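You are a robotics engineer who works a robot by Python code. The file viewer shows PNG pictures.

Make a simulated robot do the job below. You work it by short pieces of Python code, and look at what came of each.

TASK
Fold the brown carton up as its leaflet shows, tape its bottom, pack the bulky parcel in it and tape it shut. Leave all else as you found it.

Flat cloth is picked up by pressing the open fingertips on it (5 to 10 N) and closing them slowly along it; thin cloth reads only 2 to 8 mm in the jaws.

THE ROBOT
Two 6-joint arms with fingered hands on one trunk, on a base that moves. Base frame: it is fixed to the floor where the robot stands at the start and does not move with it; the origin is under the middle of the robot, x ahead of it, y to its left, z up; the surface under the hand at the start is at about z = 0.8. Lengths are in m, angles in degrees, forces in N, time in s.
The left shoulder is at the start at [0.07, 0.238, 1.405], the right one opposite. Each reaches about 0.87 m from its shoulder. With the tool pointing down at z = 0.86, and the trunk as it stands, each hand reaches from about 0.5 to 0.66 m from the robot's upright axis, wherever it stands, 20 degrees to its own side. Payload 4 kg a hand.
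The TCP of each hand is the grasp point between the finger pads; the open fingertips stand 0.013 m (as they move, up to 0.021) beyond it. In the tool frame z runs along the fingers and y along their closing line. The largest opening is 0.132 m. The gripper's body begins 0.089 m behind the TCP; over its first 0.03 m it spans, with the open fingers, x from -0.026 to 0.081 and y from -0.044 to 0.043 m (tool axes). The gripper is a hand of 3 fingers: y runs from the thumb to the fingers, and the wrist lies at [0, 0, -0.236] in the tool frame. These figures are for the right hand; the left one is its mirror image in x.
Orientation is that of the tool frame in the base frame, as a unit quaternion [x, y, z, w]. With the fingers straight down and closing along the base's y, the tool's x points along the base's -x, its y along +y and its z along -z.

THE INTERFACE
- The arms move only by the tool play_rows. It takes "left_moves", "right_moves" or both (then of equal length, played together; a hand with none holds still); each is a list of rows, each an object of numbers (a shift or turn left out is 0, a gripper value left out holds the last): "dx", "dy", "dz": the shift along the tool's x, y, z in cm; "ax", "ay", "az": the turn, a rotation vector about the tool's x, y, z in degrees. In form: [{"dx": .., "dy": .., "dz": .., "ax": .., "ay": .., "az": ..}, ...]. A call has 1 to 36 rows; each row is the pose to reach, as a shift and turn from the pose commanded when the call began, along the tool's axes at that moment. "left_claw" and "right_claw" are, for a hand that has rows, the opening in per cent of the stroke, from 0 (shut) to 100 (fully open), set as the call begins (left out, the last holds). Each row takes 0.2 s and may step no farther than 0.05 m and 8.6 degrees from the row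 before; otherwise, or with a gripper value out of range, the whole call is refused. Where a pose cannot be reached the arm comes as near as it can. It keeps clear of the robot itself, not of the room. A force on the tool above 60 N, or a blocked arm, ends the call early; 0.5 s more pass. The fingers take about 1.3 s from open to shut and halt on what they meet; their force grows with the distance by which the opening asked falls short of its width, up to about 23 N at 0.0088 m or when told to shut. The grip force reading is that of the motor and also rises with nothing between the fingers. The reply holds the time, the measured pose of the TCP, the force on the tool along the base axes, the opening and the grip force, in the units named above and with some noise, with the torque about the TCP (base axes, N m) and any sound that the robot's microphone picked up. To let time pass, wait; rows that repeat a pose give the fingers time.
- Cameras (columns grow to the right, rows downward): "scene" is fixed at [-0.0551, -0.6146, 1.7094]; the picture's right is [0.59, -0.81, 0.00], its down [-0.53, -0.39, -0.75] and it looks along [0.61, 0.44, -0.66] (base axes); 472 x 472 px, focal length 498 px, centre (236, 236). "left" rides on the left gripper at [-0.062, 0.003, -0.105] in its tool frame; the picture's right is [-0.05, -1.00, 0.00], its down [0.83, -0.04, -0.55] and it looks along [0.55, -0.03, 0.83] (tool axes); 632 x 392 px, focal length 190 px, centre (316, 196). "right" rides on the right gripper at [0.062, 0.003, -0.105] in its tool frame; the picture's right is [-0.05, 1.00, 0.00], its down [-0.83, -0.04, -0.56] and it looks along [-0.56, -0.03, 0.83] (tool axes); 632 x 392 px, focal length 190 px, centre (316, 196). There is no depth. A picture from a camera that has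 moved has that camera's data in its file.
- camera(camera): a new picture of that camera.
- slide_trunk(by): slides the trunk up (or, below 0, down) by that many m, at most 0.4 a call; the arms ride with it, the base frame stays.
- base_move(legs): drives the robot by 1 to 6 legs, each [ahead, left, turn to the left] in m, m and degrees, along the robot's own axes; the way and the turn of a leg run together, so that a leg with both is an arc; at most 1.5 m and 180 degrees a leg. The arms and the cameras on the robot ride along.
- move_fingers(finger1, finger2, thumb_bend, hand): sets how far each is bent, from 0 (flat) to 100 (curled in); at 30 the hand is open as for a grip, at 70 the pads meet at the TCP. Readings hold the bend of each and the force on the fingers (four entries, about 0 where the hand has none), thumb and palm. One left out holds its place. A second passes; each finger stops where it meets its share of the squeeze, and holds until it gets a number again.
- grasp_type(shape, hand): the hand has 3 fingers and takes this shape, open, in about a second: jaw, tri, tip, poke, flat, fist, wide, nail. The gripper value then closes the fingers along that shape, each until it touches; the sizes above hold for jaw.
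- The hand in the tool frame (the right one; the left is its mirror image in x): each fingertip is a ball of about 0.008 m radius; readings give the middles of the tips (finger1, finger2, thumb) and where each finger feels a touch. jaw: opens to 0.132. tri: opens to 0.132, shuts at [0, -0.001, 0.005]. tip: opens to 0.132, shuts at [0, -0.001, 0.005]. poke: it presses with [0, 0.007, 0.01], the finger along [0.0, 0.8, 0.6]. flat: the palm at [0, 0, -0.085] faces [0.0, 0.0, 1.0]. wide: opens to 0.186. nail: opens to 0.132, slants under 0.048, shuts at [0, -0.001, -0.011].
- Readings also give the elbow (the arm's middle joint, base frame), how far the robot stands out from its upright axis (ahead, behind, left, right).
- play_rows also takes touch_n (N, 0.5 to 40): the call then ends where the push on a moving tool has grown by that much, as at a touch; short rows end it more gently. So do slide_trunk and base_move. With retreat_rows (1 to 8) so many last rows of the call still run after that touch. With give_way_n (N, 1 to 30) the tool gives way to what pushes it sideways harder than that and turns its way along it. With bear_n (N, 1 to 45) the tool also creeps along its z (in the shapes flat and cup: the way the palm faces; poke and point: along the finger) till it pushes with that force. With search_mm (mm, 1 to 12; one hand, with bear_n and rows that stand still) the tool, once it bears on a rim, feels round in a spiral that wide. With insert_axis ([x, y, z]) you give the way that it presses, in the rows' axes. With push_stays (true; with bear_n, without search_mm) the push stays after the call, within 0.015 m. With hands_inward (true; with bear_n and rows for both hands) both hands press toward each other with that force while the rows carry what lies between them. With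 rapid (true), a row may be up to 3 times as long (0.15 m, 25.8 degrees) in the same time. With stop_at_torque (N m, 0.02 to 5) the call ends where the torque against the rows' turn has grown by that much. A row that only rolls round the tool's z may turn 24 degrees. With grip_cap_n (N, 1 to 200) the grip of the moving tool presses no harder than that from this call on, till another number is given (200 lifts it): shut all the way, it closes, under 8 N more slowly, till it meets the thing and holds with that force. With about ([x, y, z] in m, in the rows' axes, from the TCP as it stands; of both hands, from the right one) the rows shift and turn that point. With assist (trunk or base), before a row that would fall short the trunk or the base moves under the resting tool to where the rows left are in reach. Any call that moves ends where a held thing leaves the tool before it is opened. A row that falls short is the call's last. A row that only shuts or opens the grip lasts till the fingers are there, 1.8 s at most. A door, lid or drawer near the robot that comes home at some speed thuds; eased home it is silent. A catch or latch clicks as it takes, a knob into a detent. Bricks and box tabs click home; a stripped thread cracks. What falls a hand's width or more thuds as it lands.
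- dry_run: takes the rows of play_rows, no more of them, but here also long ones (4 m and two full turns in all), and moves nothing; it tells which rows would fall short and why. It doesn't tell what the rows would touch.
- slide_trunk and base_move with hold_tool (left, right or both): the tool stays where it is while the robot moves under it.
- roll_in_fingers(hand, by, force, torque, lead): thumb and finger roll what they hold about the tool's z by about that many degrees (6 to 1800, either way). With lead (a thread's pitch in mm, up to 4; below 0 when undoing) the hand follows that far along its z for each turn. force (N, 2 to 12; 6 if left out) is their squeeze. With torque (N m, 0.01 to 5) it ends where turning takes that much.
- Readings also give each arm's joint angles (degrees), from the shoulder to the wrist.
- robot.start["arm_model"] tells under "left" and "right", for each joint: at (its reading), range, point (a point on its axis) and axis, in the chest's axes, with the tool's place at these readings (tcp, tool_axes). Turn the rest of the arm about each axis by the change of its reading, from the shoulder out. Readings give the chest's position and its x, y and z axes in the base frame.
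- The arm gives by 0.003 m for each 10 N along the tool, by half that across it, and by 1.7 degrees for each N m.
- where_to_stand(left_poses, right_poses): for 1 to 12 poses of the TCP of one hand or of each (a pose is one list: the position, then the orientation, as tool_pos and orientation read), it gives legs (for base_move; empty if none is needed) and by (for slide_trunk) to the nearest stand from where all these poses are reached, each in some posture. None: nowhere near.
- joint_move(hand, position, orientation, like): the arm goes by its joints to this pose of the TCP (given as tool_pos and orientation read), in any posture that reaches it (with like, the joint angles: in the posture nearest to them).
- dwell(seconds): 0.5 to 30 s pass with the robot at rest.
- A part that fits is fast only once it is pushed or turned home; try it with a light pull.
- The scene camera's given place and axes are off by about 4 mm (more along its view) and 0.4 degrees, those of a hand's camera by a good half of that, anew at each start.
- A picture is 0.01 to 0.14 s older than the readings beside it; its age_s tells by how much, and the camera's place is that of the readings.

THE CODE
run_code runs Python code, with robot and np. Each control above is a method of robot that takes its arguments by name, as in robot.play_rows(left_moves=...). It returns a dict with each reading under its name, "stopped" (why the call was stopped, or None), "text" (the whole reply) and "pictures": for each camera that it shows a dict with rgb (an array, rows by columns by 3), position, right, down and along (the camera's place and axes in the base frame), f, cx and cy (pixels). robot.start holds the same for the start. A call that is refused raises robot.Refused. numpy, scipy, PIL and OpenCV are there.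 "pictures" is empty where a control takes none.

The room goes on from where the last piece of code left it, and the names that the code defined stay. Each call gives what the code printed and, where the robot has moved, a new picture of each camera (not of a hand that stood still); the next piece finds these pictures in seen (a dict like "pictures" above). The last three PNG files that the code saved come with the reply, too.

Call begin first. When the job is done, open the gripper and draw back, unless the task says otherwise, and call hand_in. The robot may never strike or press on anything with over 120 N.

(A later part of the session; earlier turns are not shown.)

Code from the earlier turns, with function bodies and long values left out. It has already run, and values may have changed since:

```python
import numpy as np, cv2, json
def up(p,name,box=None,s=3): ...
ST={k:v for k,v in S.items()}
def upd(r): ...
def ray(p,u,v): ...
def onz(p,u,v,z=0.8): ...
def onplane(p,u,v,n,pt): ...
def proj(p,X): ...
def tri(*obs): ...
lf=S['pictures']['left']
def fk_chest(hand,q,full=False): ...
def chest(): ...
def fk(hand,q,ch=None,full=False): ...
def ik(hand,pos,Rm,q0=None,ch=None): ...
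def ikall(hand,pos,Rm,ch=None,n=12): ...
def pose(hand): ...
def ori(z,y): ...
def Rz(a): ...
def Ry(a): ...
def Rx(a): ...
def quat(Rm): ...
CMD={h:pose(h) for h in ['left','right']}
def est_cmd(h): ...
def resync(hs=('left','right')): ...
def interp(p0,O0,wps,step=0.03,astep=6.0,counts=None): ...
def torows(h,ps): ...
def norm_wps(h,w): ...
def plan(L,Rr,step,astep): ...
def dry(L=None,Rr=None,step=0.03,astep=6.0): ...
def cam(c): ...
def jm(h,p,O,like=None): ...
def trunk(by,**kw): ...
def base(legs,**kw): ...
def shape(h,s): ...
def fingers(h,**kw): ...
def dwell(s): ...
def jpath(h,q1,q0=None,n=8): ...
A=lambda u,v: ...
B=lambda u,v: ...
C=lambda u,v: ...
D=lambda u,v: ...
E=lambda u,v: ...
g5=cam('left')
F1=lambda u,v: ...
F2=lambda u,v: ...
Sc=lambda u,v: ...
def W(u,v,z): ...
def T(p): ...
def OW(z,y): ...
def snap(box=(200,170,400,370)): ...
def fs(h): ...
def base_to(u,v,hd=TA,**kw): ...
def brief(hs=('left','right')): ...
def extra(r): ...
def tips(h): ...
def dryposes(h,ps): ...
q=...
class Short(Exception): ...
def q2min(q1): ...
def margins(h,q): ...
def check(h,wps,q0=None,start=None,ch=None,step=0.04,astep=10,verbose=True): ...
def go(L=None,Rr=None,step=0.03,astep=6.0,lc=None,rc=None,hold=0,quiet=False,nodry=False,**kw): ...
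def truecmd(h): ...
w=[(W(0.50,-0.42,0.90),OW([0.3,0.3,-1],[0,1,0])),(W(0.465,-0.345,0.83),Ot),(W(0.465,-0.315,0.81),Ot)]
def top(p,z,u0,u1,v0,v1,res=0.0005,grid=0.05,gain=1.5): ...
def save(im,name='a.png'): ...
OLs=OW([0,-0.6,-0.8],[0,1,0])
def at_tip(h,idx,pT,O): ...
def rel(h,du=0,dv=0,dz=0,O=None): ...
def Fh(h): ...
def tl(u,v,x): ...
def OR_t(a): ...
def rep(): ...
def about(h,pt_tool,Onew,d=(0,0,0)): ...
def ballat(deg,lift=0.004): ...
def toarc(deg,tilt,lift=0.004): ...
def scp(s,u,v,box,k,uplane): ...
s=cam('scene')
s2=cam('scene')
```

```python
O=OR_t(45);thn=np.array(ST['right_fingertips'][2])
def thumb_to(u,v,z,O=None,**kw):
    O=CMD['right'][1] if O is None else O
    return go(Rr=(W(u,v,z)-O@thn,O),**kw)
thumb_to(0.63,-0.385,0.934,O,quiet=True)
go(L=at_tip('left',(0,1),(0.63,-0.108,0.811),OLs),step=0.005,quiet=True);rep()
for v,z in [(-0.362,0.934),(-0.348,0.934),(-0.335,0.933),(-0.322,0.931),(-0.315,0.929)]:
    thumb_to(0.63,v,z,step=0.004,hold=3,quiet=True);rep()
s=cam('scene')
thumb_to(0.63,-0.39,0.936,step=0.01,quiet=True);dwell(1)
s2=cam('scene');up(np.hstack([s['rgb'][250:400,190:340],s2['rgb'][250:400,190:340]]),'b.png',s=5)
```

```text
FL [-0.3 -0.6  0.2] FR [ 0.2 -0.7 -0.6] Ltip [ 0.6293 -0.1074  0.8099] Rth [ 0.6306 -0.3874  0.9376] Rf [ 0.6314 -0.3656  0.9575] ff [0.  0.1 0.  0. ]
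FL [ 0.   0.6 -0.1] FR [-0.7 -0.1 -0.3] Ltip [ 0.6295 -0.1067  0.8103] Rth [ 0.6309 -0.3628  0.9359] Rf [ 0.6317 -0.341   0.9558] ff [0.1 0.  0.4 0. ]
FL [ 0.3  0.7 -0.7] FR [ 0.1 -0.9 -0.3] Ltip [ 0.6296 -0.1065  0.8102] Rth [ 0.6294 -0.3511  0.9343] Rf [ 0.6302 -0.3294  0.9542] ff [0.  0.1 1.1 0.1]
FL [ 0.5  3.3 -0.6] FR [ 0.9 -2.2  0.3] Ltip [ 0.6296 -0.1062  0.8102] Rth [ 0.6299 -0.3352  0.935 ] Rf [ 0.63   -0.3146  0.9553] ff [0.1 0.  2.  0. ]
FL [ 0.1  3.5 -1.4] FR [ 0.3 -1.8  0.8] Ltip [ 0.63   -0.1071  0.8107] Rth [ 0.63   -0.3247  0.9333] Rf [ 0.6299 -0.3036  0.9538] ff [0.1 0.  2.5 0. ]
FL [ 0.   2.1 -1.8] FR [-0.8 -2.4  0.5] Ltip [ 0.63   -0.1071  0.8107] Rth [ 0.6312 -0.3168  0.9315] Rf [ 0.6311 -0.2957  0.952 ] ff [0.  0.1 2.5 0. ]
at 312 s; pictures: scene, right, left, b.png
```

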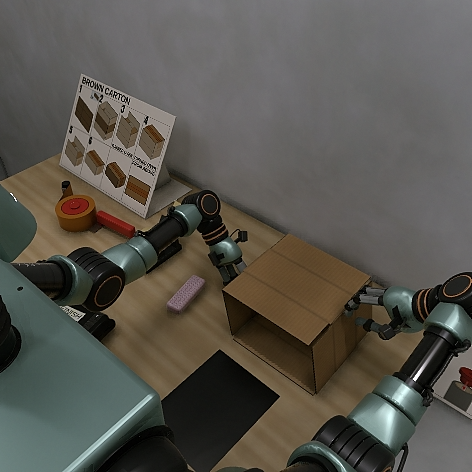

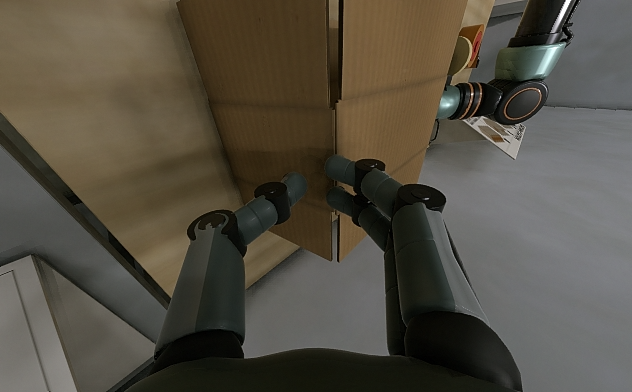

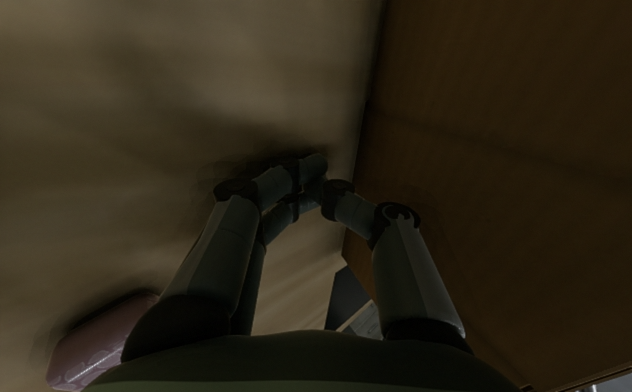

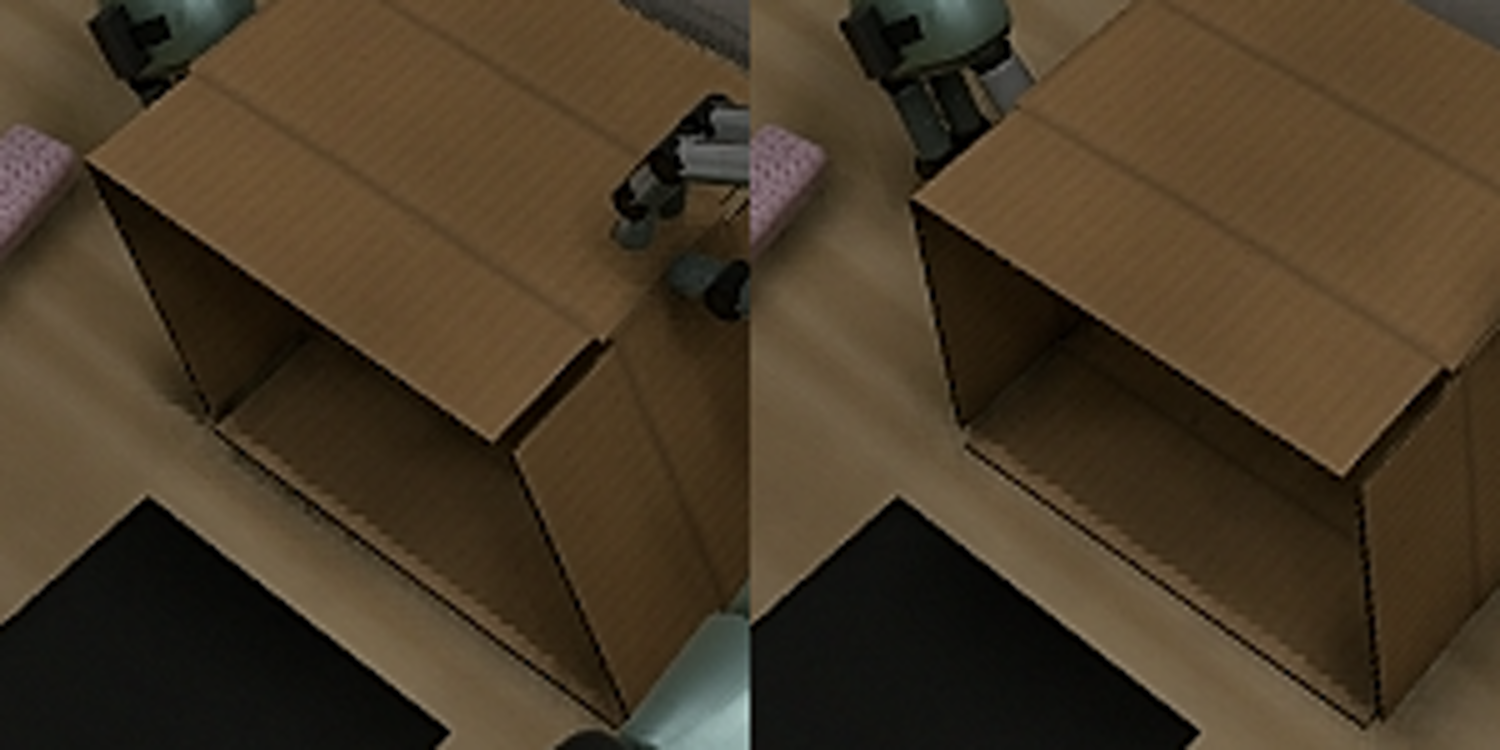

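```python
for pic,off,P in ((s,0,dict(A=(213,425),B=(87,160),C=(505,448),D=(622,720))),(s2,750,dict(A=(965,437),B=(912,197),C=(1352,478),D=(1372,724)))):
    print({n:scp(pic,a-off,b,(190,250),5,0.517)[1:].round(4) for n,(a,b) in P.items()})
go(L=[rel('left',0,0.02,0.02),(W(0.60,-0.03,0.95),OW([0.4,-0.5,-0.8],[0,1,0]))],Rr=[rel('right',0,-0.02,0.0),(W(0.55,-0.44,0.95),OW([0.5,0.4,-0.7],[0,1,0]))])
trunk(0.06,hold_tool='both')
go(L=(W(0.50,-0.08,0.97),OW([0.8,-0.5,-0.3],[0.5,0.8,0])),Rr=(W(0.47,-0.40,0.90),OW([0.4,0.45,-0.8],[-0.6,1,0])),lc=100,rc=100)
```

```text
{'A': array([-0.1589,  0.8106]), 'B': array([-0.0879,  0.9329]), 'C': array([-0.3096,  0.9244]), 'D': array([-0.3787,  0.8053])}
{'A': array([-0.16  ,  0.8029]), 'B': array([-0.1314,  0.9405]), 'C': array([-0.3526,  0.9433]), 'D': array([-0.379 ,  0.8027])}
L T [ 0.5998 -0.0291  0.9526] z [ 0.39 -0.48 -0.78] y [ 0.22  0.87 -0.43] F [ 0.  -0.2 -0.4] M [-0.01 -0.   -0.02] gap 0.0 gf 23.1 q [ 25  21  99  50 -94  96]
R T [ 0.5484 -0.4424  0.951 ] z [ 0.52  0.43 -0.74] y [-0.24  0.9   0.35] F [-0.   0.4 -0.4] M [-0.04 -0.    0.02] gap 0.0111 gf 0.0 q [ 12  14 119  38 -91 -82]
L T [ 0.5993 -0.0296  0.9523] z [ 0.39 -0.49 -0.78] y [ 0.22  0.87 -0.44] F [-0.1 -0.6  0.4] M [ 0.02 -0.02  0.  ] gap 0.0 gf 22.7 q [ 21  19  95  48 -88  91]
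R T [ 0.5484 -0.4427  0.951 ] z [ 0.52  0.43 -0.74] y [-0.24  0.9   0.35] F [-0.2  0.9 -0.6] M [0.01 0.   0.01] gap 0.0111 gf 0.0 q [  6  13 114  37 -83 -88]
[-0.0182, -0.257, 1.3035]
L T [ 0.5    -0.0784  0.9687] z [ 0.81 -0.5  -0.3 ] y [0.53 0.85 0.  ] F [ 0.2  0.  -0.3] M [-0.01 -0.01  0.05] gap 0.1318 gf 0.0 q [-20  20 123  55 -35  52]
R T [ 0.4698 -0.4017  0.9012] z [ 0.4   0.45 -0.8 ] y [-0.6   0.79  0.15] F [-0.6 -0.8  0.1] M [-0.02 -0.01  0.  ] gap 0.1318 gf 0.1 q [  -5    3  120   30  -88 -117]
at 321 s; pictures: scene, right, left
```

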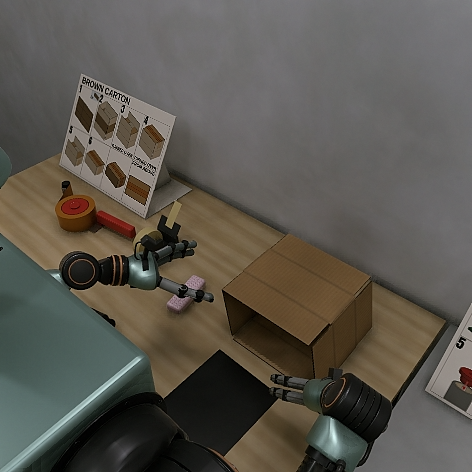

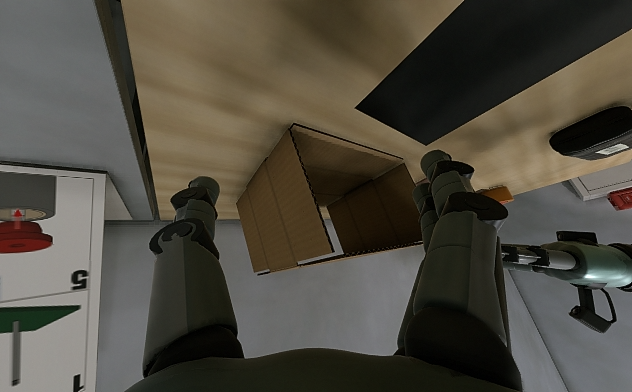

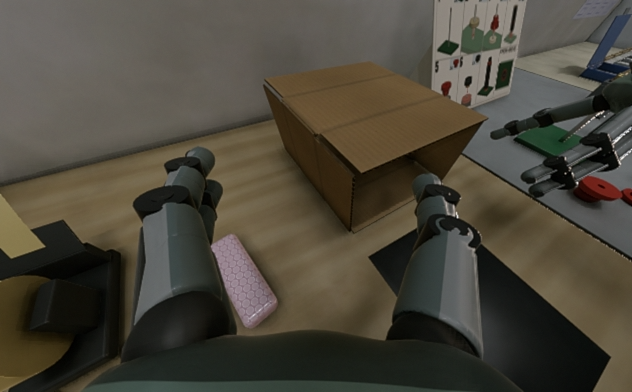

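```python
OLp=OW([0.35,-0.55,-0.8],[0,1,0])
go(L=[(W(0.52,-0.08,1.0),OW([0.6,-0.5,-0.6],[0.3,0.9,0])),(W(0.62,-0.165,0.985),OLp)],lc=0);dwell(1)
go(L=rel('left',0,0,-0.04),touch_n=2,step=0.004);print(tips('left'))
go(L=rel('left',0,0,-0.002),hold=3)
pl0=CMD['left'][0].copy()
for dv,dz in [(-0.01,0.0015),(-0.02,0.0022),(-0.03,0.0022),(-0.04,0.0015),(-0.045,0.001)]:
    go(L=(pl0+W(0,dv,dz),None),step=0.004,hold=3,quiet=True);print(dv,Fh('left').round(1))
s=cam('scene')
go(L=rel('left',0,0,0.03),step=0.01);dwell(1)
s2=cam('scene');up(np.hstack([s['rgb'][250:400,200:350],s2['rgb'][250:400,200:350]]),'b.png',s=5)
```

```text
L T [ 0.6205 -0.1659  0.9857] z [ 0.34 -0.53 -0.78] y [ 0.22  0.85 -0.49] F [-0.1  0.5  0.2] M [0. 0. 0.] gap 0.0831 gf 0.1 q [ 28  -3  92  29 -96  93]
  >> stopped in row 7 (left hand): the force on the tool changed by as much as was asked; the commanded pose now lies on the row's line, as far along as the tool got
STOPPED: stopped in row 7 (left hand): the force on the tool changed by as much as was asked; the commanded pose now lies on the row's line, as far along as the tool got
L T [ 0.621  -0.1651  0.9656] z [ 0.34 -0.53 -0.78] y [ 0.22  0.85 -0.48] F [-0.2 -0.2  0.2] M [ 0.   -0.01  0.01] gap 0.0001 gf 3.2 q [ 27  -3  91  29 -93  92]
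[[ 0.6353 -0.1653  0.9639]
 [ 0.6125 -0.1646  0.9546]
 [ 0.6198 -0.1753  0.9669]]
L T [ 0.6201 -0.1663  0.965 ] z [ 0.34 -0.53 -0.77] y [ 0.22  0.85 -0.49] F [-0.7 -0.4  0. ] M [0.02 0.   0.02] gap 0.0001 gf 22.6 q [ 27  -3  91  29 -93  92]
-0.01 [ 0.1 -1.  -0.1]
-0.02 [ 0.5  0.1 -0.2]
-0.03 [0.7 0.1 0.1]
-0.04 [-0.   0.3 -0.5]
-0.045 [-0.2  0.5  0. ]
L T [ 0.6209 -0.2098  0.9955] z [ 0.34 -0.53 -0.78] y [ 0.22  0.85 -0.48] F [-1.7 -0.4  0.1] M [-0.01 -0.   -0.02] gap 0.0001 gf 23.4 q [ 29 -11  92  22 -96  93]
at 337 s; pictures: scene, left, b.png
```

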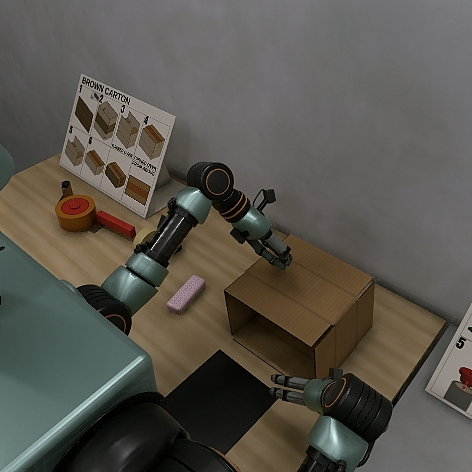

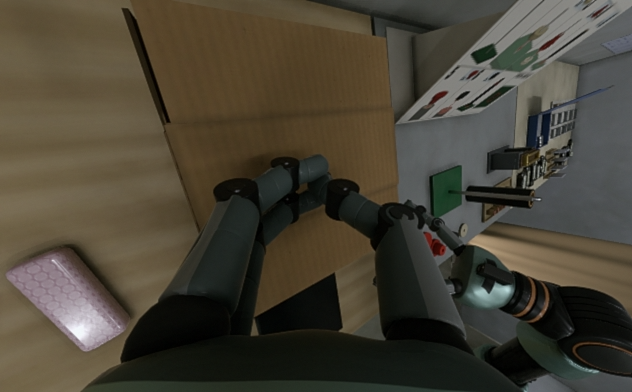

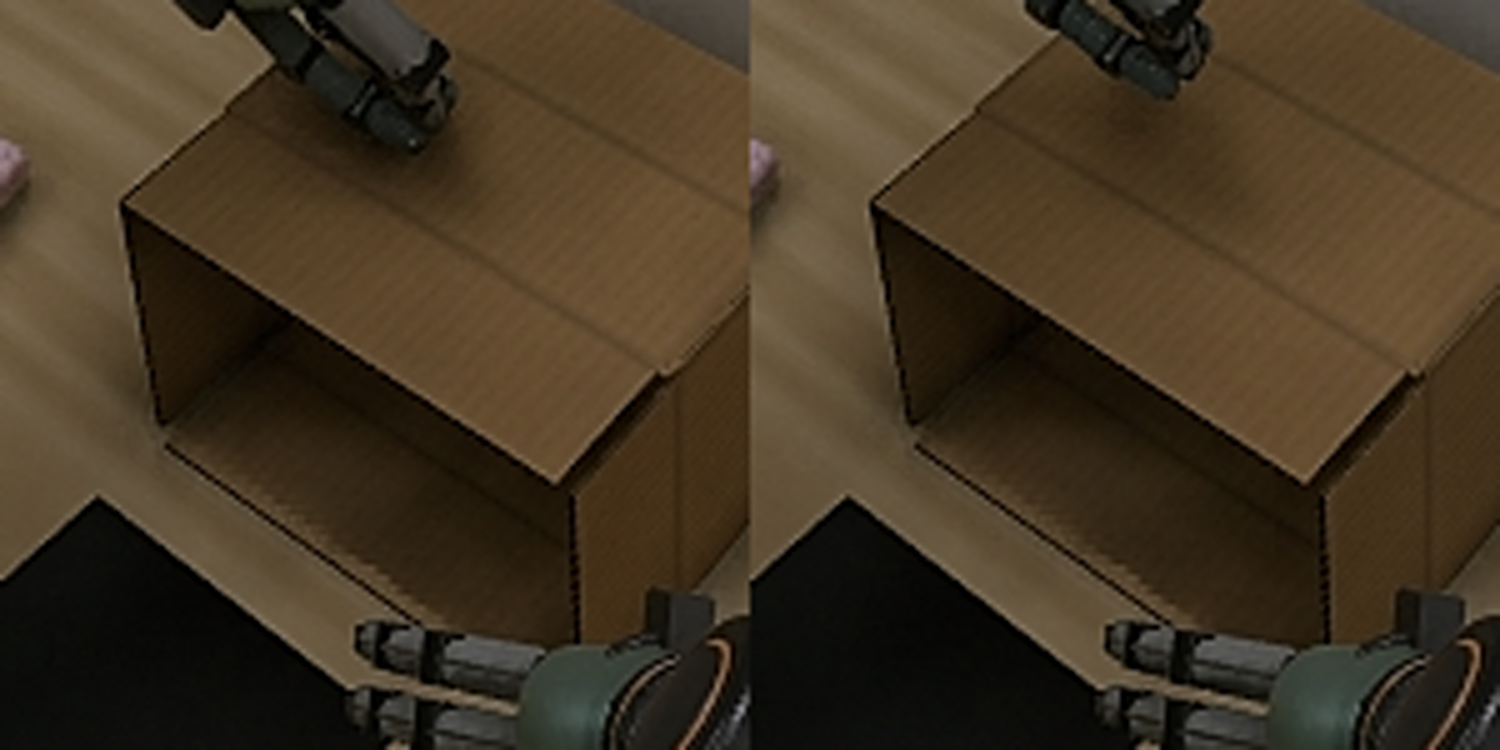

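```python
go(L=(W(0.62,-0.16,0.985),OLp),quiet=True)
go(L=rel('left',0,0,-0.04),touch_n=3,step=0.004);print(tips('left'))
go(L=rel('left',0,0,-0.003),hold=3)
pl0=CMD['left'][0].copy()
for dv,dz in [(-0.01,0.001),(-0.02,0.0012),(-0.03,0.0008),(-0.04,-0.0005)]:
    go(L=(pl0+W(0,dv,dz),None),step=0.004,hold=3,quiet=True);print(dv,Fh('left').round(1))
s=cam('scene')
go(L=rel('left',0,0,0.03),step=0.01);dwell(1)
s2=cam('scene');up(np.hstack([s['rgb'][250:400,200:350],s2['rgb'][250:400,200:350]]),'b.png',s=5)
```

```text
>> stopped in row 8 (left hand): the force on the tool changed by as much as was asked; the commanded pose now lies on the row's line, as far along as the tool got
STOPPED: stopped in row 8 (left hand): the force on the tool changed by as much as was asked; the commanded pose now lies on the row's line, as far along as the tool got
L T [ 0.6188 -0.16    0.9618] z [ 0.34 -0.54 -0.77] y [ 0.21  0.84 -0.49] F [-0.7  0.4  1.3] M [ 0.01  0.01 -0.01] gap 0.0001 gf 23.1 q [ 27  -2  90  30 -93  92]
[[ 0.6309 -0.1619  0.9633]
 [ 0.6091 -0.1619  0.9548]
 [ 0.6193 -0.1635  0.9615]]
L T [ 0.6202 -0.1598  0.9606] z [ 0.34 -0.54 -0.77] y [ 0.21  0.84 -0.49] F [1.3 1.1 4.5] M [ 0.02  0.01 -0.04] gap 0.0001 gf 23.3 q [ 27  -2  90  30 -92  92]
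-0.01 [0.7 0.3 4.3]
-0.02 [-0.7  0.8  5.8]
-0.03 [-0.1  0.5  5.2]
-0.04 [ 1.  -0.7  4.5]
L T [ 0.6231 -0.2017  0.9873] z [ 0.34 -0.53 -0.78] y [ 0.21  0.85 -0.49] F [ 0.1 -0.2 -0.1] M [ 0.01  0.03 -0.02] gap 0.0001 gf 23.3 q [ 29  -9  91  24 -95  93]
at 348 s; pictures: scene, left, b.png
```

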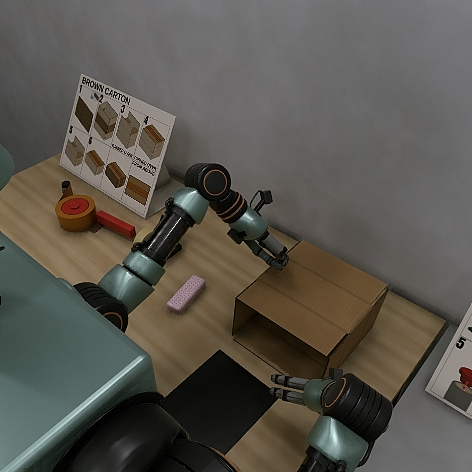

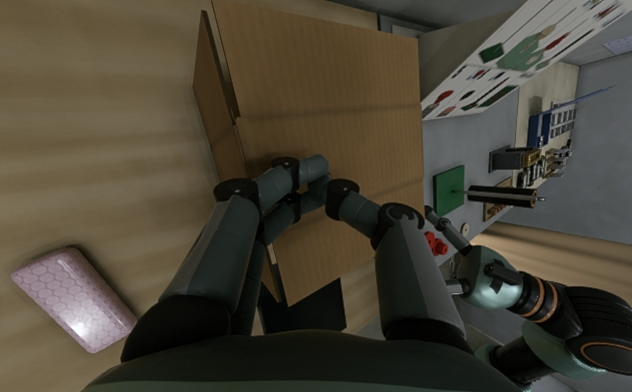

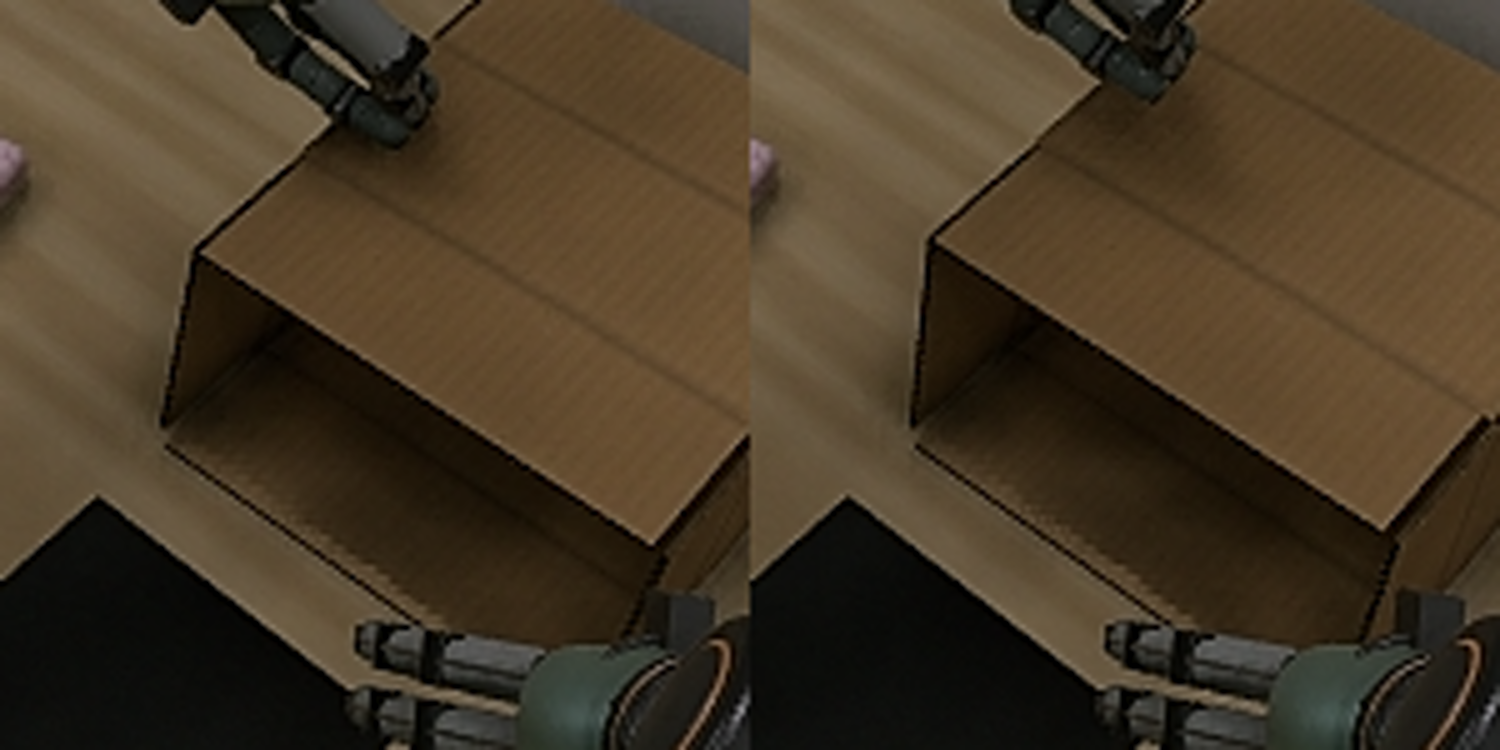

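```python
def skew(pic,A_,B_,box,k):
    a=scp(pic,*A_,box,k,0.519);b=scp(pic,*B_,box,k,0.519);print(a,b,'angle',90+np.degrees(np.arctan2(b[1]-a[1],b[2]-a[2])))
skew(s,(163,428),(196,250),(200,250),5);skew(s2,(163,428),(182,240),(200,250),5)
go(L=rel('left',0,0,-0.04),touch_n=3,step=0.004);print(tips('left'))
go(L=rel('left',0,0,-0.003),hold=3)
go(L=rel('left',0,0.015,0.0005),step=0.004,hold=3)
s=cam('scene')
go(L=rel('left',0,0,0.03),step=0.01);dwell(1)
s2=cam('scene');up(np.hstack([s['rgb'][250:400,200:350],s2['rgb'][250:400,200:350]]),'b.png',s=5)
```

```text
[ 0.519  -0.1571  0.805 ] [ 0.519  -0.1759  0.9385] angle 81.99437272071107
[ 0.519  -0.1571  0.805 ] [ 0.519  -0.1683  0.9391] angle 85.22746327716416
  >> stopped in row 8 (left hand): the force on the tool changed by as much as was asked; the commanded pose now lies on the row's line, as far along as the tool got
STOPPED: stopped in row 8 (left hand): the force on the tool changed by as much as was asked; the commanded pose now lies on the row's line, as far along as the tool got
L T [ 0.6214 -0.1999  0.9624] z [ 0.33 -0.54 -0.77] y [ 0.22  0.84 -0.49] F [0.8 0.4 1.2] M [ 0.01 -0.02  0.02] gap 0.0001 gf 23.4 q [ 27  -8  89  24 -92  92]
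[[ 0.6335 -0.2019  0.964 ]
 [ 0.6117 -0.2021  0.9558]
 [ 0.6218 -0.2034  0.9621]]
L T [ 0.62   -0.1999  0.9613] z [ 0.34 -0.54 -0.77] y [ 0.22  0.84 -0.49] F [ 1.2 -1.1  5.5] M [-0.01  0.04 -0.01] gap 0.0001 gf 22.8 q [ 27  -8  89  24 -92  91]
L T [ 0.621  -0.186   0.9612] z [ 0.34 -0.54 -0.77] y [ 0.22  0.84 -0.49] F [1.  0.2 3.6] M [0.02 0.03 0.01] gap 0.0001 gf 23.2 q [ 27  -6  90  26 -92  92]
L T [ 0.6183 -0.1846  0.9917] z [ 0.34 -0.54 -0.77] y [ 0.21  0.84 -0.49] F [-0.3  0.4  0.1] M [-0.    0.01 -0.01] gap 0.0001 gf 22.7 q [ 29  -6  92  26 -96  94]
at 354 s; pictures: scene, left, b.png
```

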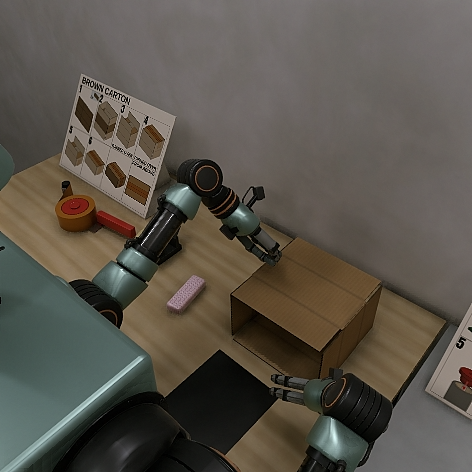

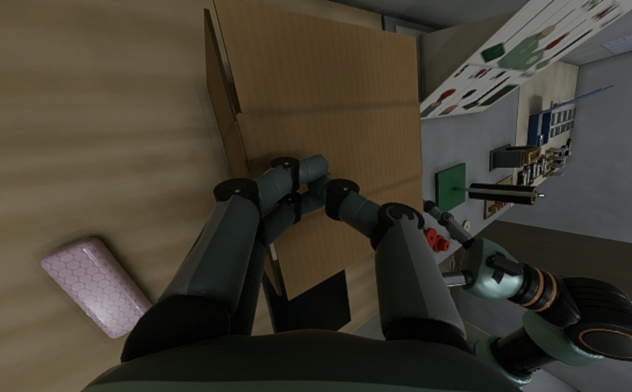

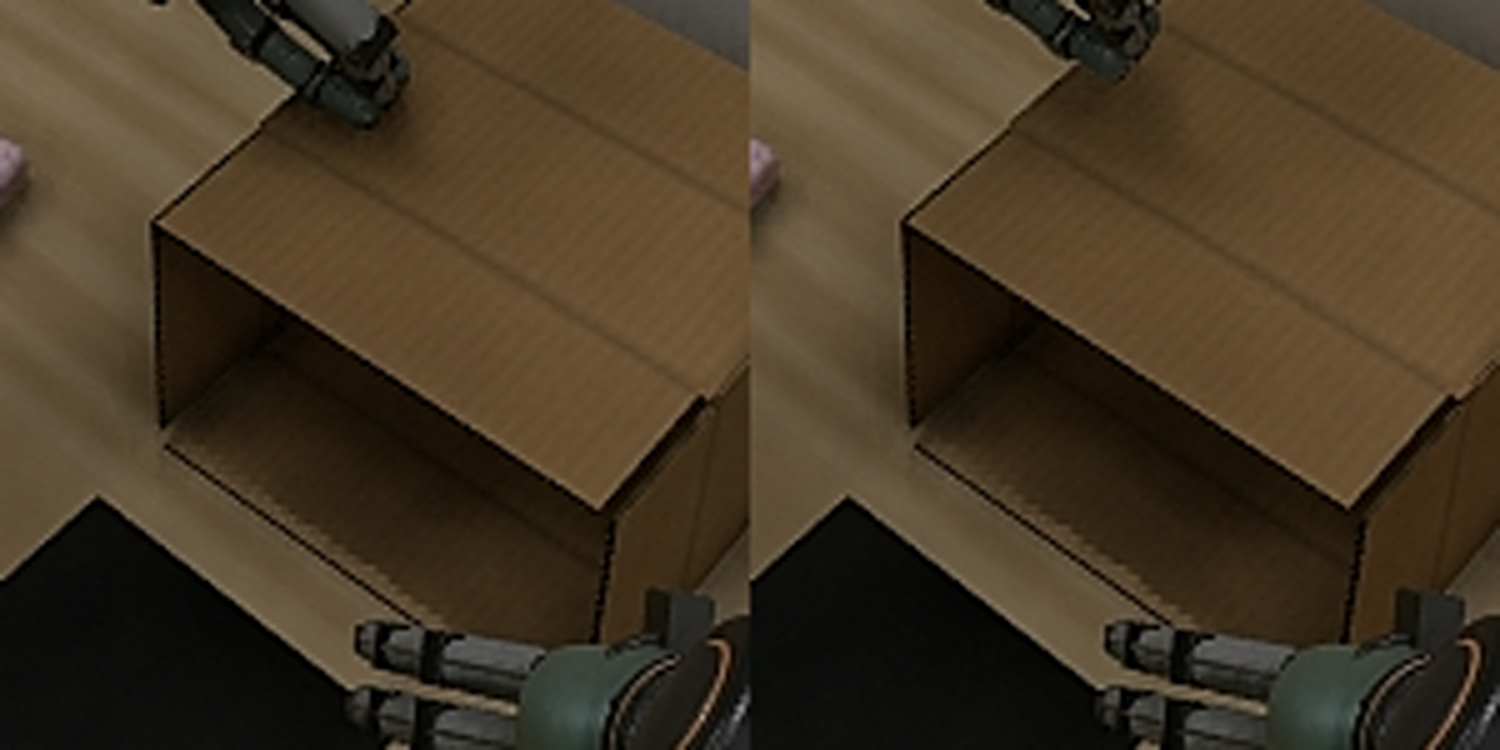

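```python
skew(s2,(163,428),(154,222),(200,250),5)
go(L=[rel('left',0,0.05,0.02),(W(0.55,0.0,1.0),OW([0.5,0,-0.86],[0,1,0]))],Rr=[rel('right',0,-0.03,0.05),(W(0.48,-0.47,0.97),OW([0.6,0.1,-0.8],[0,1,0]))],lc=100)
trunk(0.10)
go(L=(W(0.45,0.0,0.93),OW([0,0,-1],[0,1,0])))
k1=cam('left')
go(L=(W(0.42,0.08,0.90),OW([-0.1,-0.15,-1],[-0.5,1,0])))
k2=cam('left')
up(k1,'a.png',s=2);up(k2,'b.png',s=2)
```

```text
[ 0.519  -0.1571  0.805 ] [ 0.519  -0.153   0.9389] angle 91.76950808385041
L T [ 0.5473 -0.0004  0.9995] z [ 0.5   0.01 -0.86] y [-0.01  1.    0.  ] F [-0.   0.2  0. ] M [ 0.03 -0.02 -0.01] gap 0.1316 gf 0.0 q [  15    6  120    5 -105   93]
R T [ 0.4779 -0.4701  0.9706] z [ 0.6  0.1 -0.8] y [-0.06  0.99  0.08] F [-0.4  0.1  0.3] M [0.   0.   0.03] gap 0.1318 gf 0.0 q [ -5  -1 135   5 -93 -90]
L T [0.5456 0.     1.1002] z [ 0.5   0.01 -0.86] y [-0.01  1.   -0.  ] F [-0.6 -0.4 -0.2] M [ 0.02  0.01 -0.01] gap 0.1316 gf 0.0 q [  15    6  120    6 -105   94]
R T [ 0.4768 -0.4702  1.0705] z [ 0.6  0.1 -0.8] y [-0.06  1.    0.08] F [ 0.2 -0.4  0.3] M [0.01 0.03 0.04] gap 0.1318 gf 0.1 q [ -5  -1 135   5 -93 -90]
[-0.0189, -0.2577, 1.403]
L T [ 0.4522 -0.0017  0.9324] z [ 0.  0. -1.] y [0. 1. 0.] F [-0.5  0.1 -0.2] M [-0.01  0.04  0.01] gap 0.1316 gf 0.1 q [   7    4  103    4 -110   91]
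L T [0.423  0.0799 0.9009] z [-0.1  -0.14 -0.98] y [-0.45  0.89 -0.08] F [ 0.4  0.1 -0.3] M [0.03 0.   0.  ] gap 0.1316 gf 0.0 q [   5   24   94   32 -104  120]
at 362 s; pictures: scene, right, left, a.png, b.png
```

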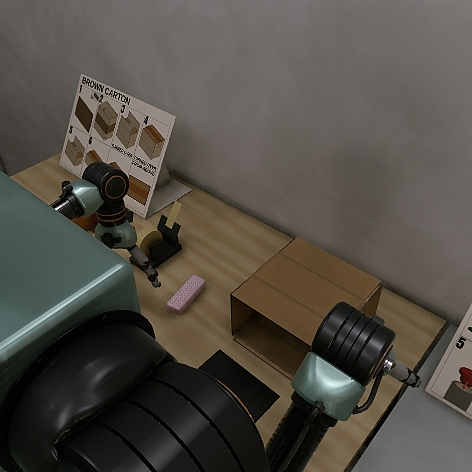

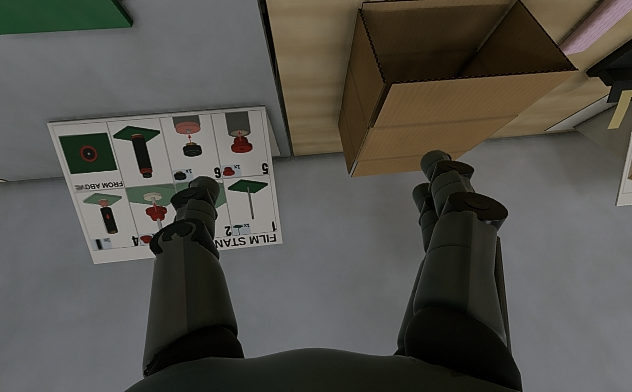

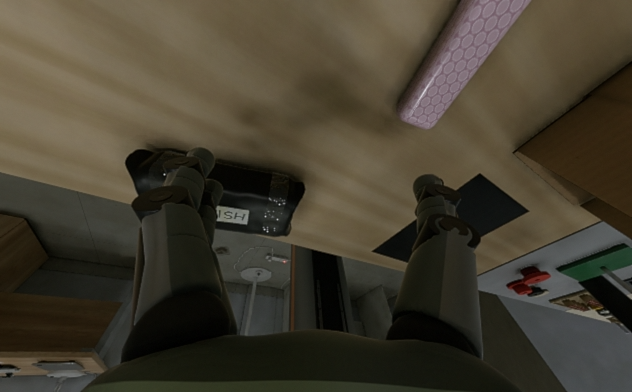

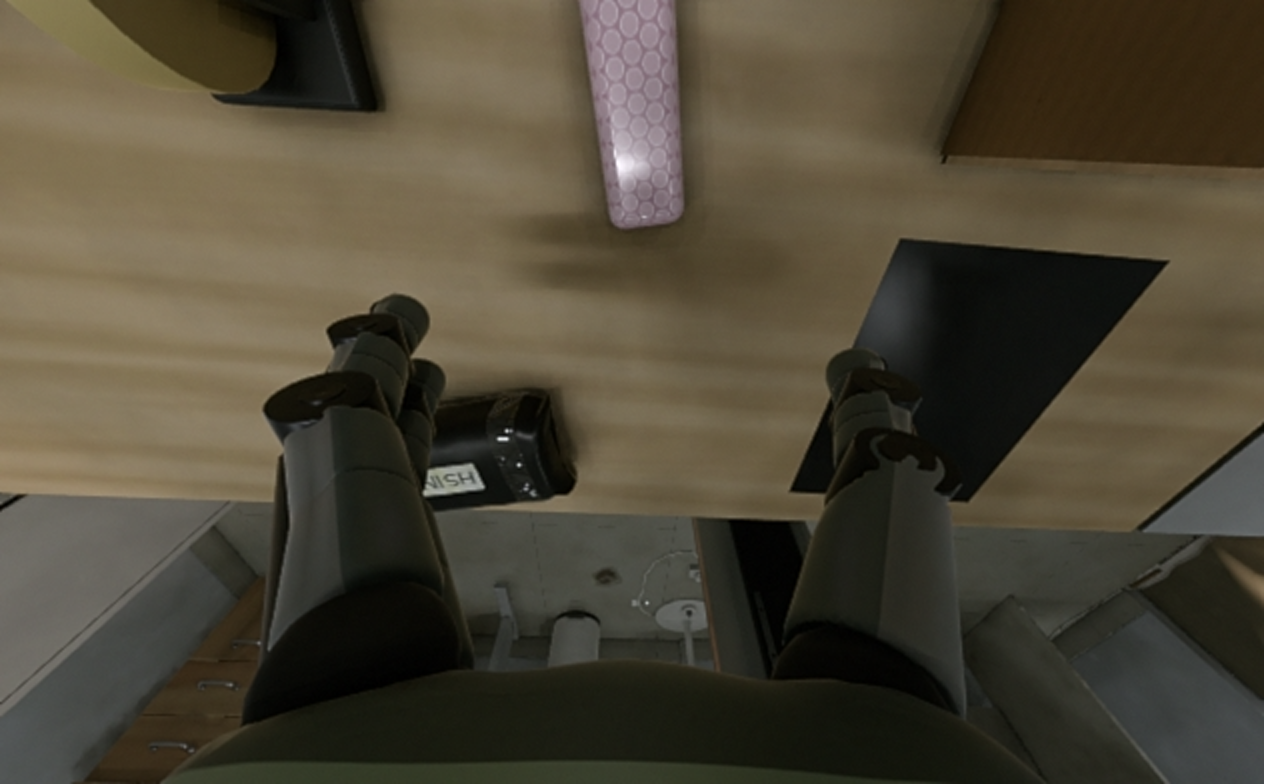

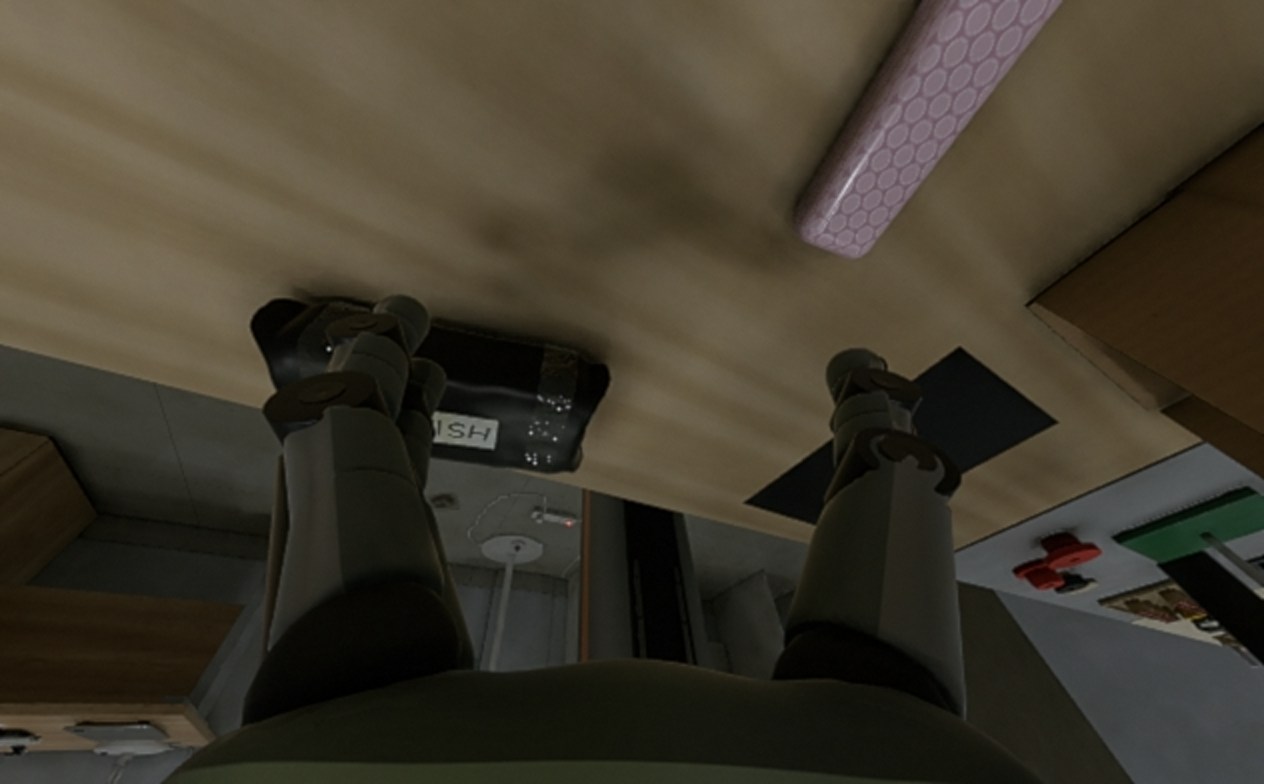

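```python
vr=T([*ST['robot x, y, heading'][:2],0])[1]
print('column front centre',T(onplane(k2,660/2,560/2,W(0,1,0),W(0,vr,0))),T(onplane(k1,772/2,560/2,W(0,1,0),W(0,vr,0))))
print('cabinet floor corner?',T(onz(lf,298/2.2,535/2.2,0.0)),T(onz(k1,228/2,503/2,0.0)), tri((lf,62/2.2,778/2.2),(lf,62/2.2,778/2.2)) if 0 else '')
print('table left edge',T(onz(lf,5/2.2,390/2.2)),T(onz(lf,115/2.2,513/2.2)))
save(np.hstack([top(k1,0.83,0.2,0.45,-0.05,0.3),top(g5,0.83,0.2,0.45,-0.05,0.3)]),'a.png')
print('parcel label',T(tri((k1,480/2,477/2),(k2,496/2,434/2),(g5,835/2.2,692/2.2))[0]))
print('pink',T(onz(k1,645/2,226/2,0.815)),'disp',T(onz(k1,377/2,108/2,0.8)),T(onz(k1,215/2,98/2,0.812)))
```

```text
column front centre [-0.0352 -0.2546  0.7203] [-0.0433 -0.2546  0.671 ]
cabinet floor corner? [-0.8094  1.5459  0.    ] [-0.8031  1.5933  0.    ] 
table left edge [0.3872 0.7802 0.8   ] [0.2225 0.7776 0.8   ]
parcel label [0.3111 0.0999 0.8461]
pink [ 0.4761 -0.007   0.815 ] disp [0.5215 0.1308 0.8   ] [0.5211 0.1996 0.812 ]
at 362 s; pictures: a.png
```

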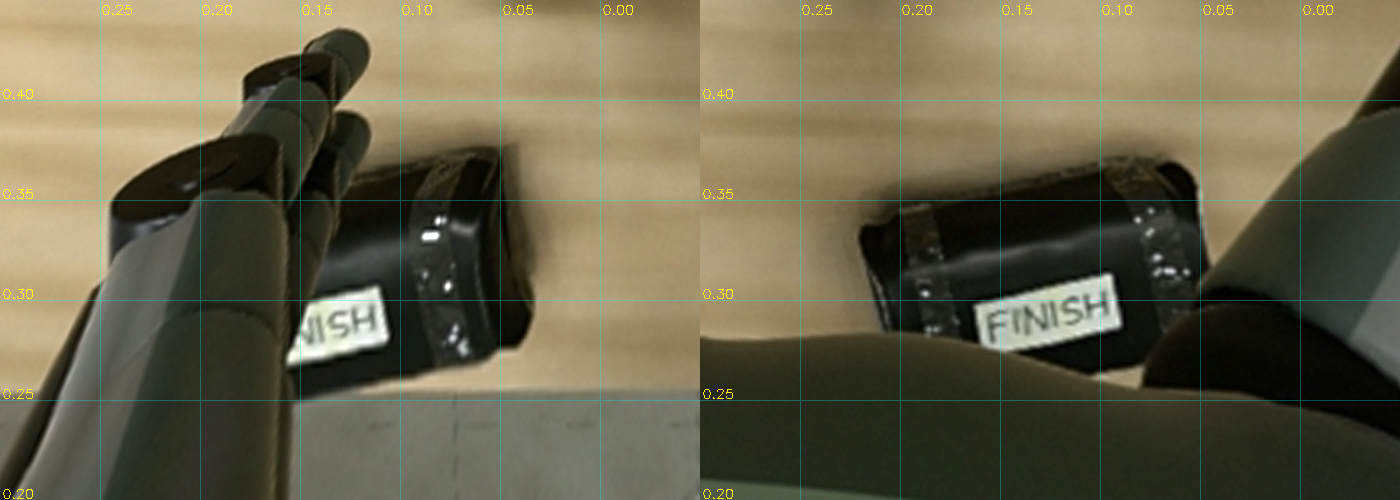

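```python
go(L=[(W(0.44,0.04,0.97),OW([0.2,0,-1],[0,1,0])),(W(0.50,0.02,1.15),OW([0.8,0,-0.6],[0,1,0]))],Rr=(W(0.45,-0.49,1.08),OW([0.75,0.0,-0.66],[0,1,0])))
base_to(-0.03,-0.02)
trunk(-0.09)
Op=OW([np.cos(np.radians(10)),0,-np.sin(np.radians(10))],[0,0,1])
w=[(W(0.46,-0.266,0.97),OW([0.85,0,-0.5],[0.3,0.7,0.6])),(W(0.48,-0.266,0.955),Op)]
q,_=check('right',w)
check('right',[(W(0.59,-0.266,0.944),Op),(W(0.59,-0.266,1.03),OW([0.7,0,-0.7],[0,0,1]))],q0=q,start=w[-1])
```

```text
Traceback (most recent call last):
  File "code55", line 2, in <module>
    go(L=[(W(0.44,0.04,0.97),OW([0.2,0,-1],[0,1,0])),(W(0.50,0.02,1.15),OW([0.8,0,-0.6],[0,1,0]))],Rr=(W(0.45,-0.49,1.08),OW([0.75,0.0,-0.66],[0,1,0])))
    ~~^^^^^^^^^^^^^^^^^^^^^^^^^^^^^^^^^^^^^^^^^^^^^^^^^^^^^^^^^^^^^^^^^^^^^^^^^^^^^^^^^^^^^^^^^^^^^^^^^^^^^^^^^^^^^^^^^^^^^^^^^^^^^^^^^^^^^^^^^^^^^^^^^^
  File "code24", line 16, in go
    P=plan(L,Rr,step,astep)
  File "code4", line 49, in plan
    cnt=np.max(np.array(cs),0)
               ~~~~~~~~^^^^
ValueError: setting an array element with a sequence. The requested array has an inhomogeneous shape after 1 dimensions. The detected shape was (2,) + inhomogeneous part.
at 362 s; pictures: none, as the robot has not moved
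```

```python
def plan(L,Rr,step,astep):
    Wp={h:norm_wps(h,w) for h,w in (('left',L),('right',Rr)) if w is not None}
    n=max(len(v) for v in Wp.values())
    for h in Wp: Wp[h]+=[Wp[h][-1]]*(n-len(Wp[h]))
    cnt=np.max(np.array([interp(*CMD[h],Wp[h],step,astep)[1] for h in Wp]),0)
    return {h:interp(*CMD[h],Wp[h],counts=cnt)[0] for h in Wp}
go(L=[(W(0.44,0.04,0.97),OW([0.2,0,-1],[0,1,0])),(W(0.52,0.02,1.15),OW([0.8,0,-0.6],[0,1,0]))],Rr=(W(0.48,-0.49,1.09),OW([0.75,0.0,-0.66],[0,1,0])))
base_to(-0.03,-0.02)
trunk(-0.09)
Op=OW([np.cos(np.radians(10)),0,-np.sin(np.radians(10))],[0,0,1])
w=[(W(0.46,-0.266,0.98),OW([0.85,0,-0.5],[0.3,0.7,0.6])),(W(0.48,-0.266,0.955),Op)]
q,_=check('right',w)
check('right',[(W(0.59,-0.266,0.944),Op),(W(0.59,-0.266,1.03),OW([0.7,0,-0.7],[0,0,1]))],q0=q,start=w[-1])
```

```text
L T [0.521  0.0188 1.1489] z [ 0.8  0.  -0.6] y [0. 1. 0.] F [0.3 0.3 0.4] M [-0.01 -0.04  0.  ] gap 0.1316 gf 0.1 q [ -3  21 138  12 -80 105]
R T [ 0.4802 -0.4914  1.0916] z [ 0.75  0.   -0.66] y [-0.  1.  0.] F [1.  0.2 0. ] M [-0.02  0.03  0.02] gap 0.1318 gf 0.0 q [-13  -3 139  -1 -78 -92]
L T [0.4858 0.251  1.1492] z [ 0.8   0.01 -0.6 ] y [-0.01  1.    0.  ] F [0.2 0.3 0.2] M [-0.01 -0.02  0.01] gap 0.1316 gf 0.0 q [ -3  21 138  12 -80 105]
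R T [ 0.4477 -0.2571  1.0918] z [ 0.75  0.   -0.66] y [-0.01  1.   -0.  ] F [-0.1  0.3  0.4] M [-0.02 -0.   -0.02] gap 0.1318 gf 0.0 q [-13  -3 139  -1 -78 -92]
[-0.0345, -0.0249, -4.7]
base T [-0.0322 -0.0278  0.    ]
L T [0.4865 0.2507 1.0597] z [ 0.8   0.01 -0.6 ] y [-0.  1.  0.] F [-0.3  0.4  0.1] M [ 0.01 -0.04  0.  ] gap 0.1316 gf 0.0 q [ -3  21 138  11 -80 105]
R T [ 0.4486 -0.2581  1.0024] z [ 0.75  0.01 -0.66] y [-0.01  1.    0.  ] F [ 0.7 -0.3  0.3] M [ 0.02  0.   -0.02] gap 0.1318 gf 0.1 q [-13  -3 139  -1 -78 -92]
[-0.0317, -0.0244, 1.3141]
right end q [-25.   1. 117.  -2. -13.   3.] err 0.00 jump 11 min|q6| 13 {'body': 9, 'elb': 6}
right end q [ 17.   1. 113.   1. -85.   1.] err 0.00 jump 19 min|q6| 14 {'body': 10}
at 370 s; pictures: scene, right, left
```

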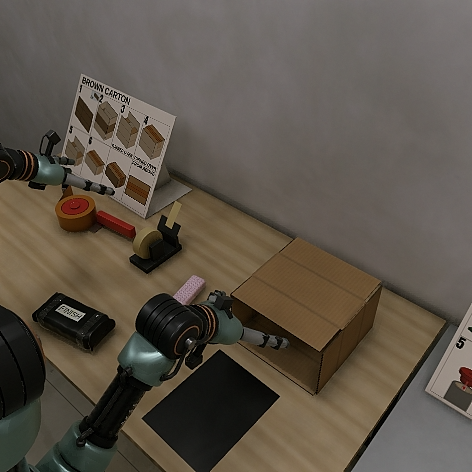

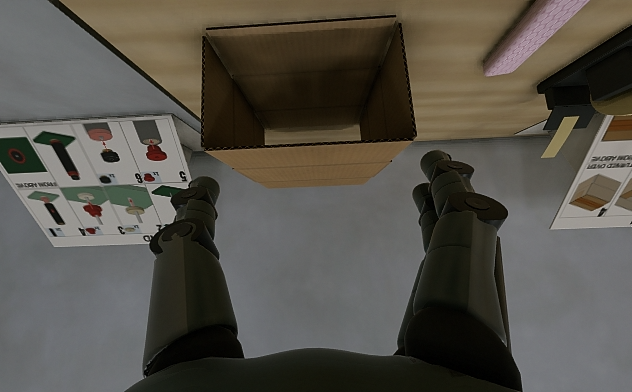

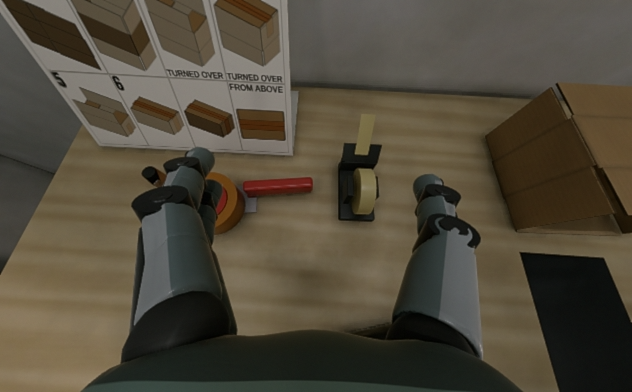

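```python
BX=dict(L=0.224,Wd=0.142,H=0.091,fl=0.070,fs=0.069,gap=0.003)
def box_segs(c,Rb,skew=0,up=(0,0,0,0),dn=(0,0,0,0)):
    # box frame: X long, Y short, Z tube axis. flaps order: +X short, -X short, +Y long, -Y long; angle inward; None hides
    L,Wd,H,fl,fs,g=[BX[k] for k in('L','Wd','H','fl','fs','gap')]
    ey=np.array([np.sin(np.radians(skew)),np.cos(np.radians(skew)),0]);ex=np.array([1.,0,0]);ez=np.array([0,0,1.])
    nx=np.array([ey[1],-ey[0],0]);ny=np.array([0,1.,0])
    P={};sg=[]
    for sx in(1,-1):
        for sy in(1,-1):
            for sz in(1,-1): P['w',sx,sy,sz]=sx*L/2*ex+sy*Wd/2*ey+sz*H/2*ez
            sg.append((P['w',sx,sy,1],P['w',sx,sy,-1]))
    for sz,ang in((1,up),(-1,dn)):
        for i,(kind,s) in enumerate((('s',1),('s',-1),('l',1),('l',-1))):
            a=ang[i]
            if kind=='s':
                b=[s*L/2*ex+t*(Wd/2-0.004)*ey+sz*(H/2-g)*ez for t in(1,-1)];n=nx*s;f=fs
            else:
                b=[s*Wd/2*ey+t*(L/2-0.004)*ex+sz*H/2*ez for t in(1,-1)];n=ny*s;f=fl
            sg.append((b[0],b[1]))
            if a is None: continue
            d=(sz*ez*np.cos(np.radians(a))-n*np.sin(np.radians(a)))*f
            P[kind,s,1,sz]=b[0]+d;P[kind,s,-1,sz]=b[1]+d
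            sg+=[(b[0],b[0]+d),(b[1],b[1]+d),(b[0]+d,b[1]+d)]
    f=lambda x:W(*(np.array(c)+Rb@x))
    return [(f(a),f(b)) for a,b in sg],{k:f(v) for k,v in P.items()}
def overlay(p,segs,box=None,s=3,col=(0,255,0),gain=1.5):
    a=p['rgb'];x0,y0=(box[0],box[1]) if box else (0,0)
    if box:a=a[box[1]:box[3],box[0]:box[2]]
    a=np.clip(cv2.resize(a,None,fx=s,fy=s,interpolation=cv2.INTER_CUBIC)*gain,0,255).astype(np.uint8);o=a.copy()
    for A_,B_ in segs:
        if min((A_-p['position'])@p['along'],(B_-p['position'])@p['along'])<0.01: continue
        q=((proj(p,np.array([A_,B_]))-[x0,y0])*s*16).astype(int)
        cv2.line(o,tuple(int(t) for t in q[0]),tuple(int(t) for t in q[1]),col,1,cv2.LINE_AA,4)
    return cv2.addWeighted(a,0.35,o,0.65,0)
Rlie=np.c_[[0,1,0],[0,0,1],[1,0,0]].astype(float)
sg,_=box_segs([0.633,-0.268,0.871],Rz(-1.5)@Rlie,skew=1.5)
save(np.hstack([overlay(seen['right'],sg,(180,0,440,210),3),overlay(seen['scene'],sg,(210,210,400,420),3)]))
```

```text
at 370 s; pictures: a.png
```

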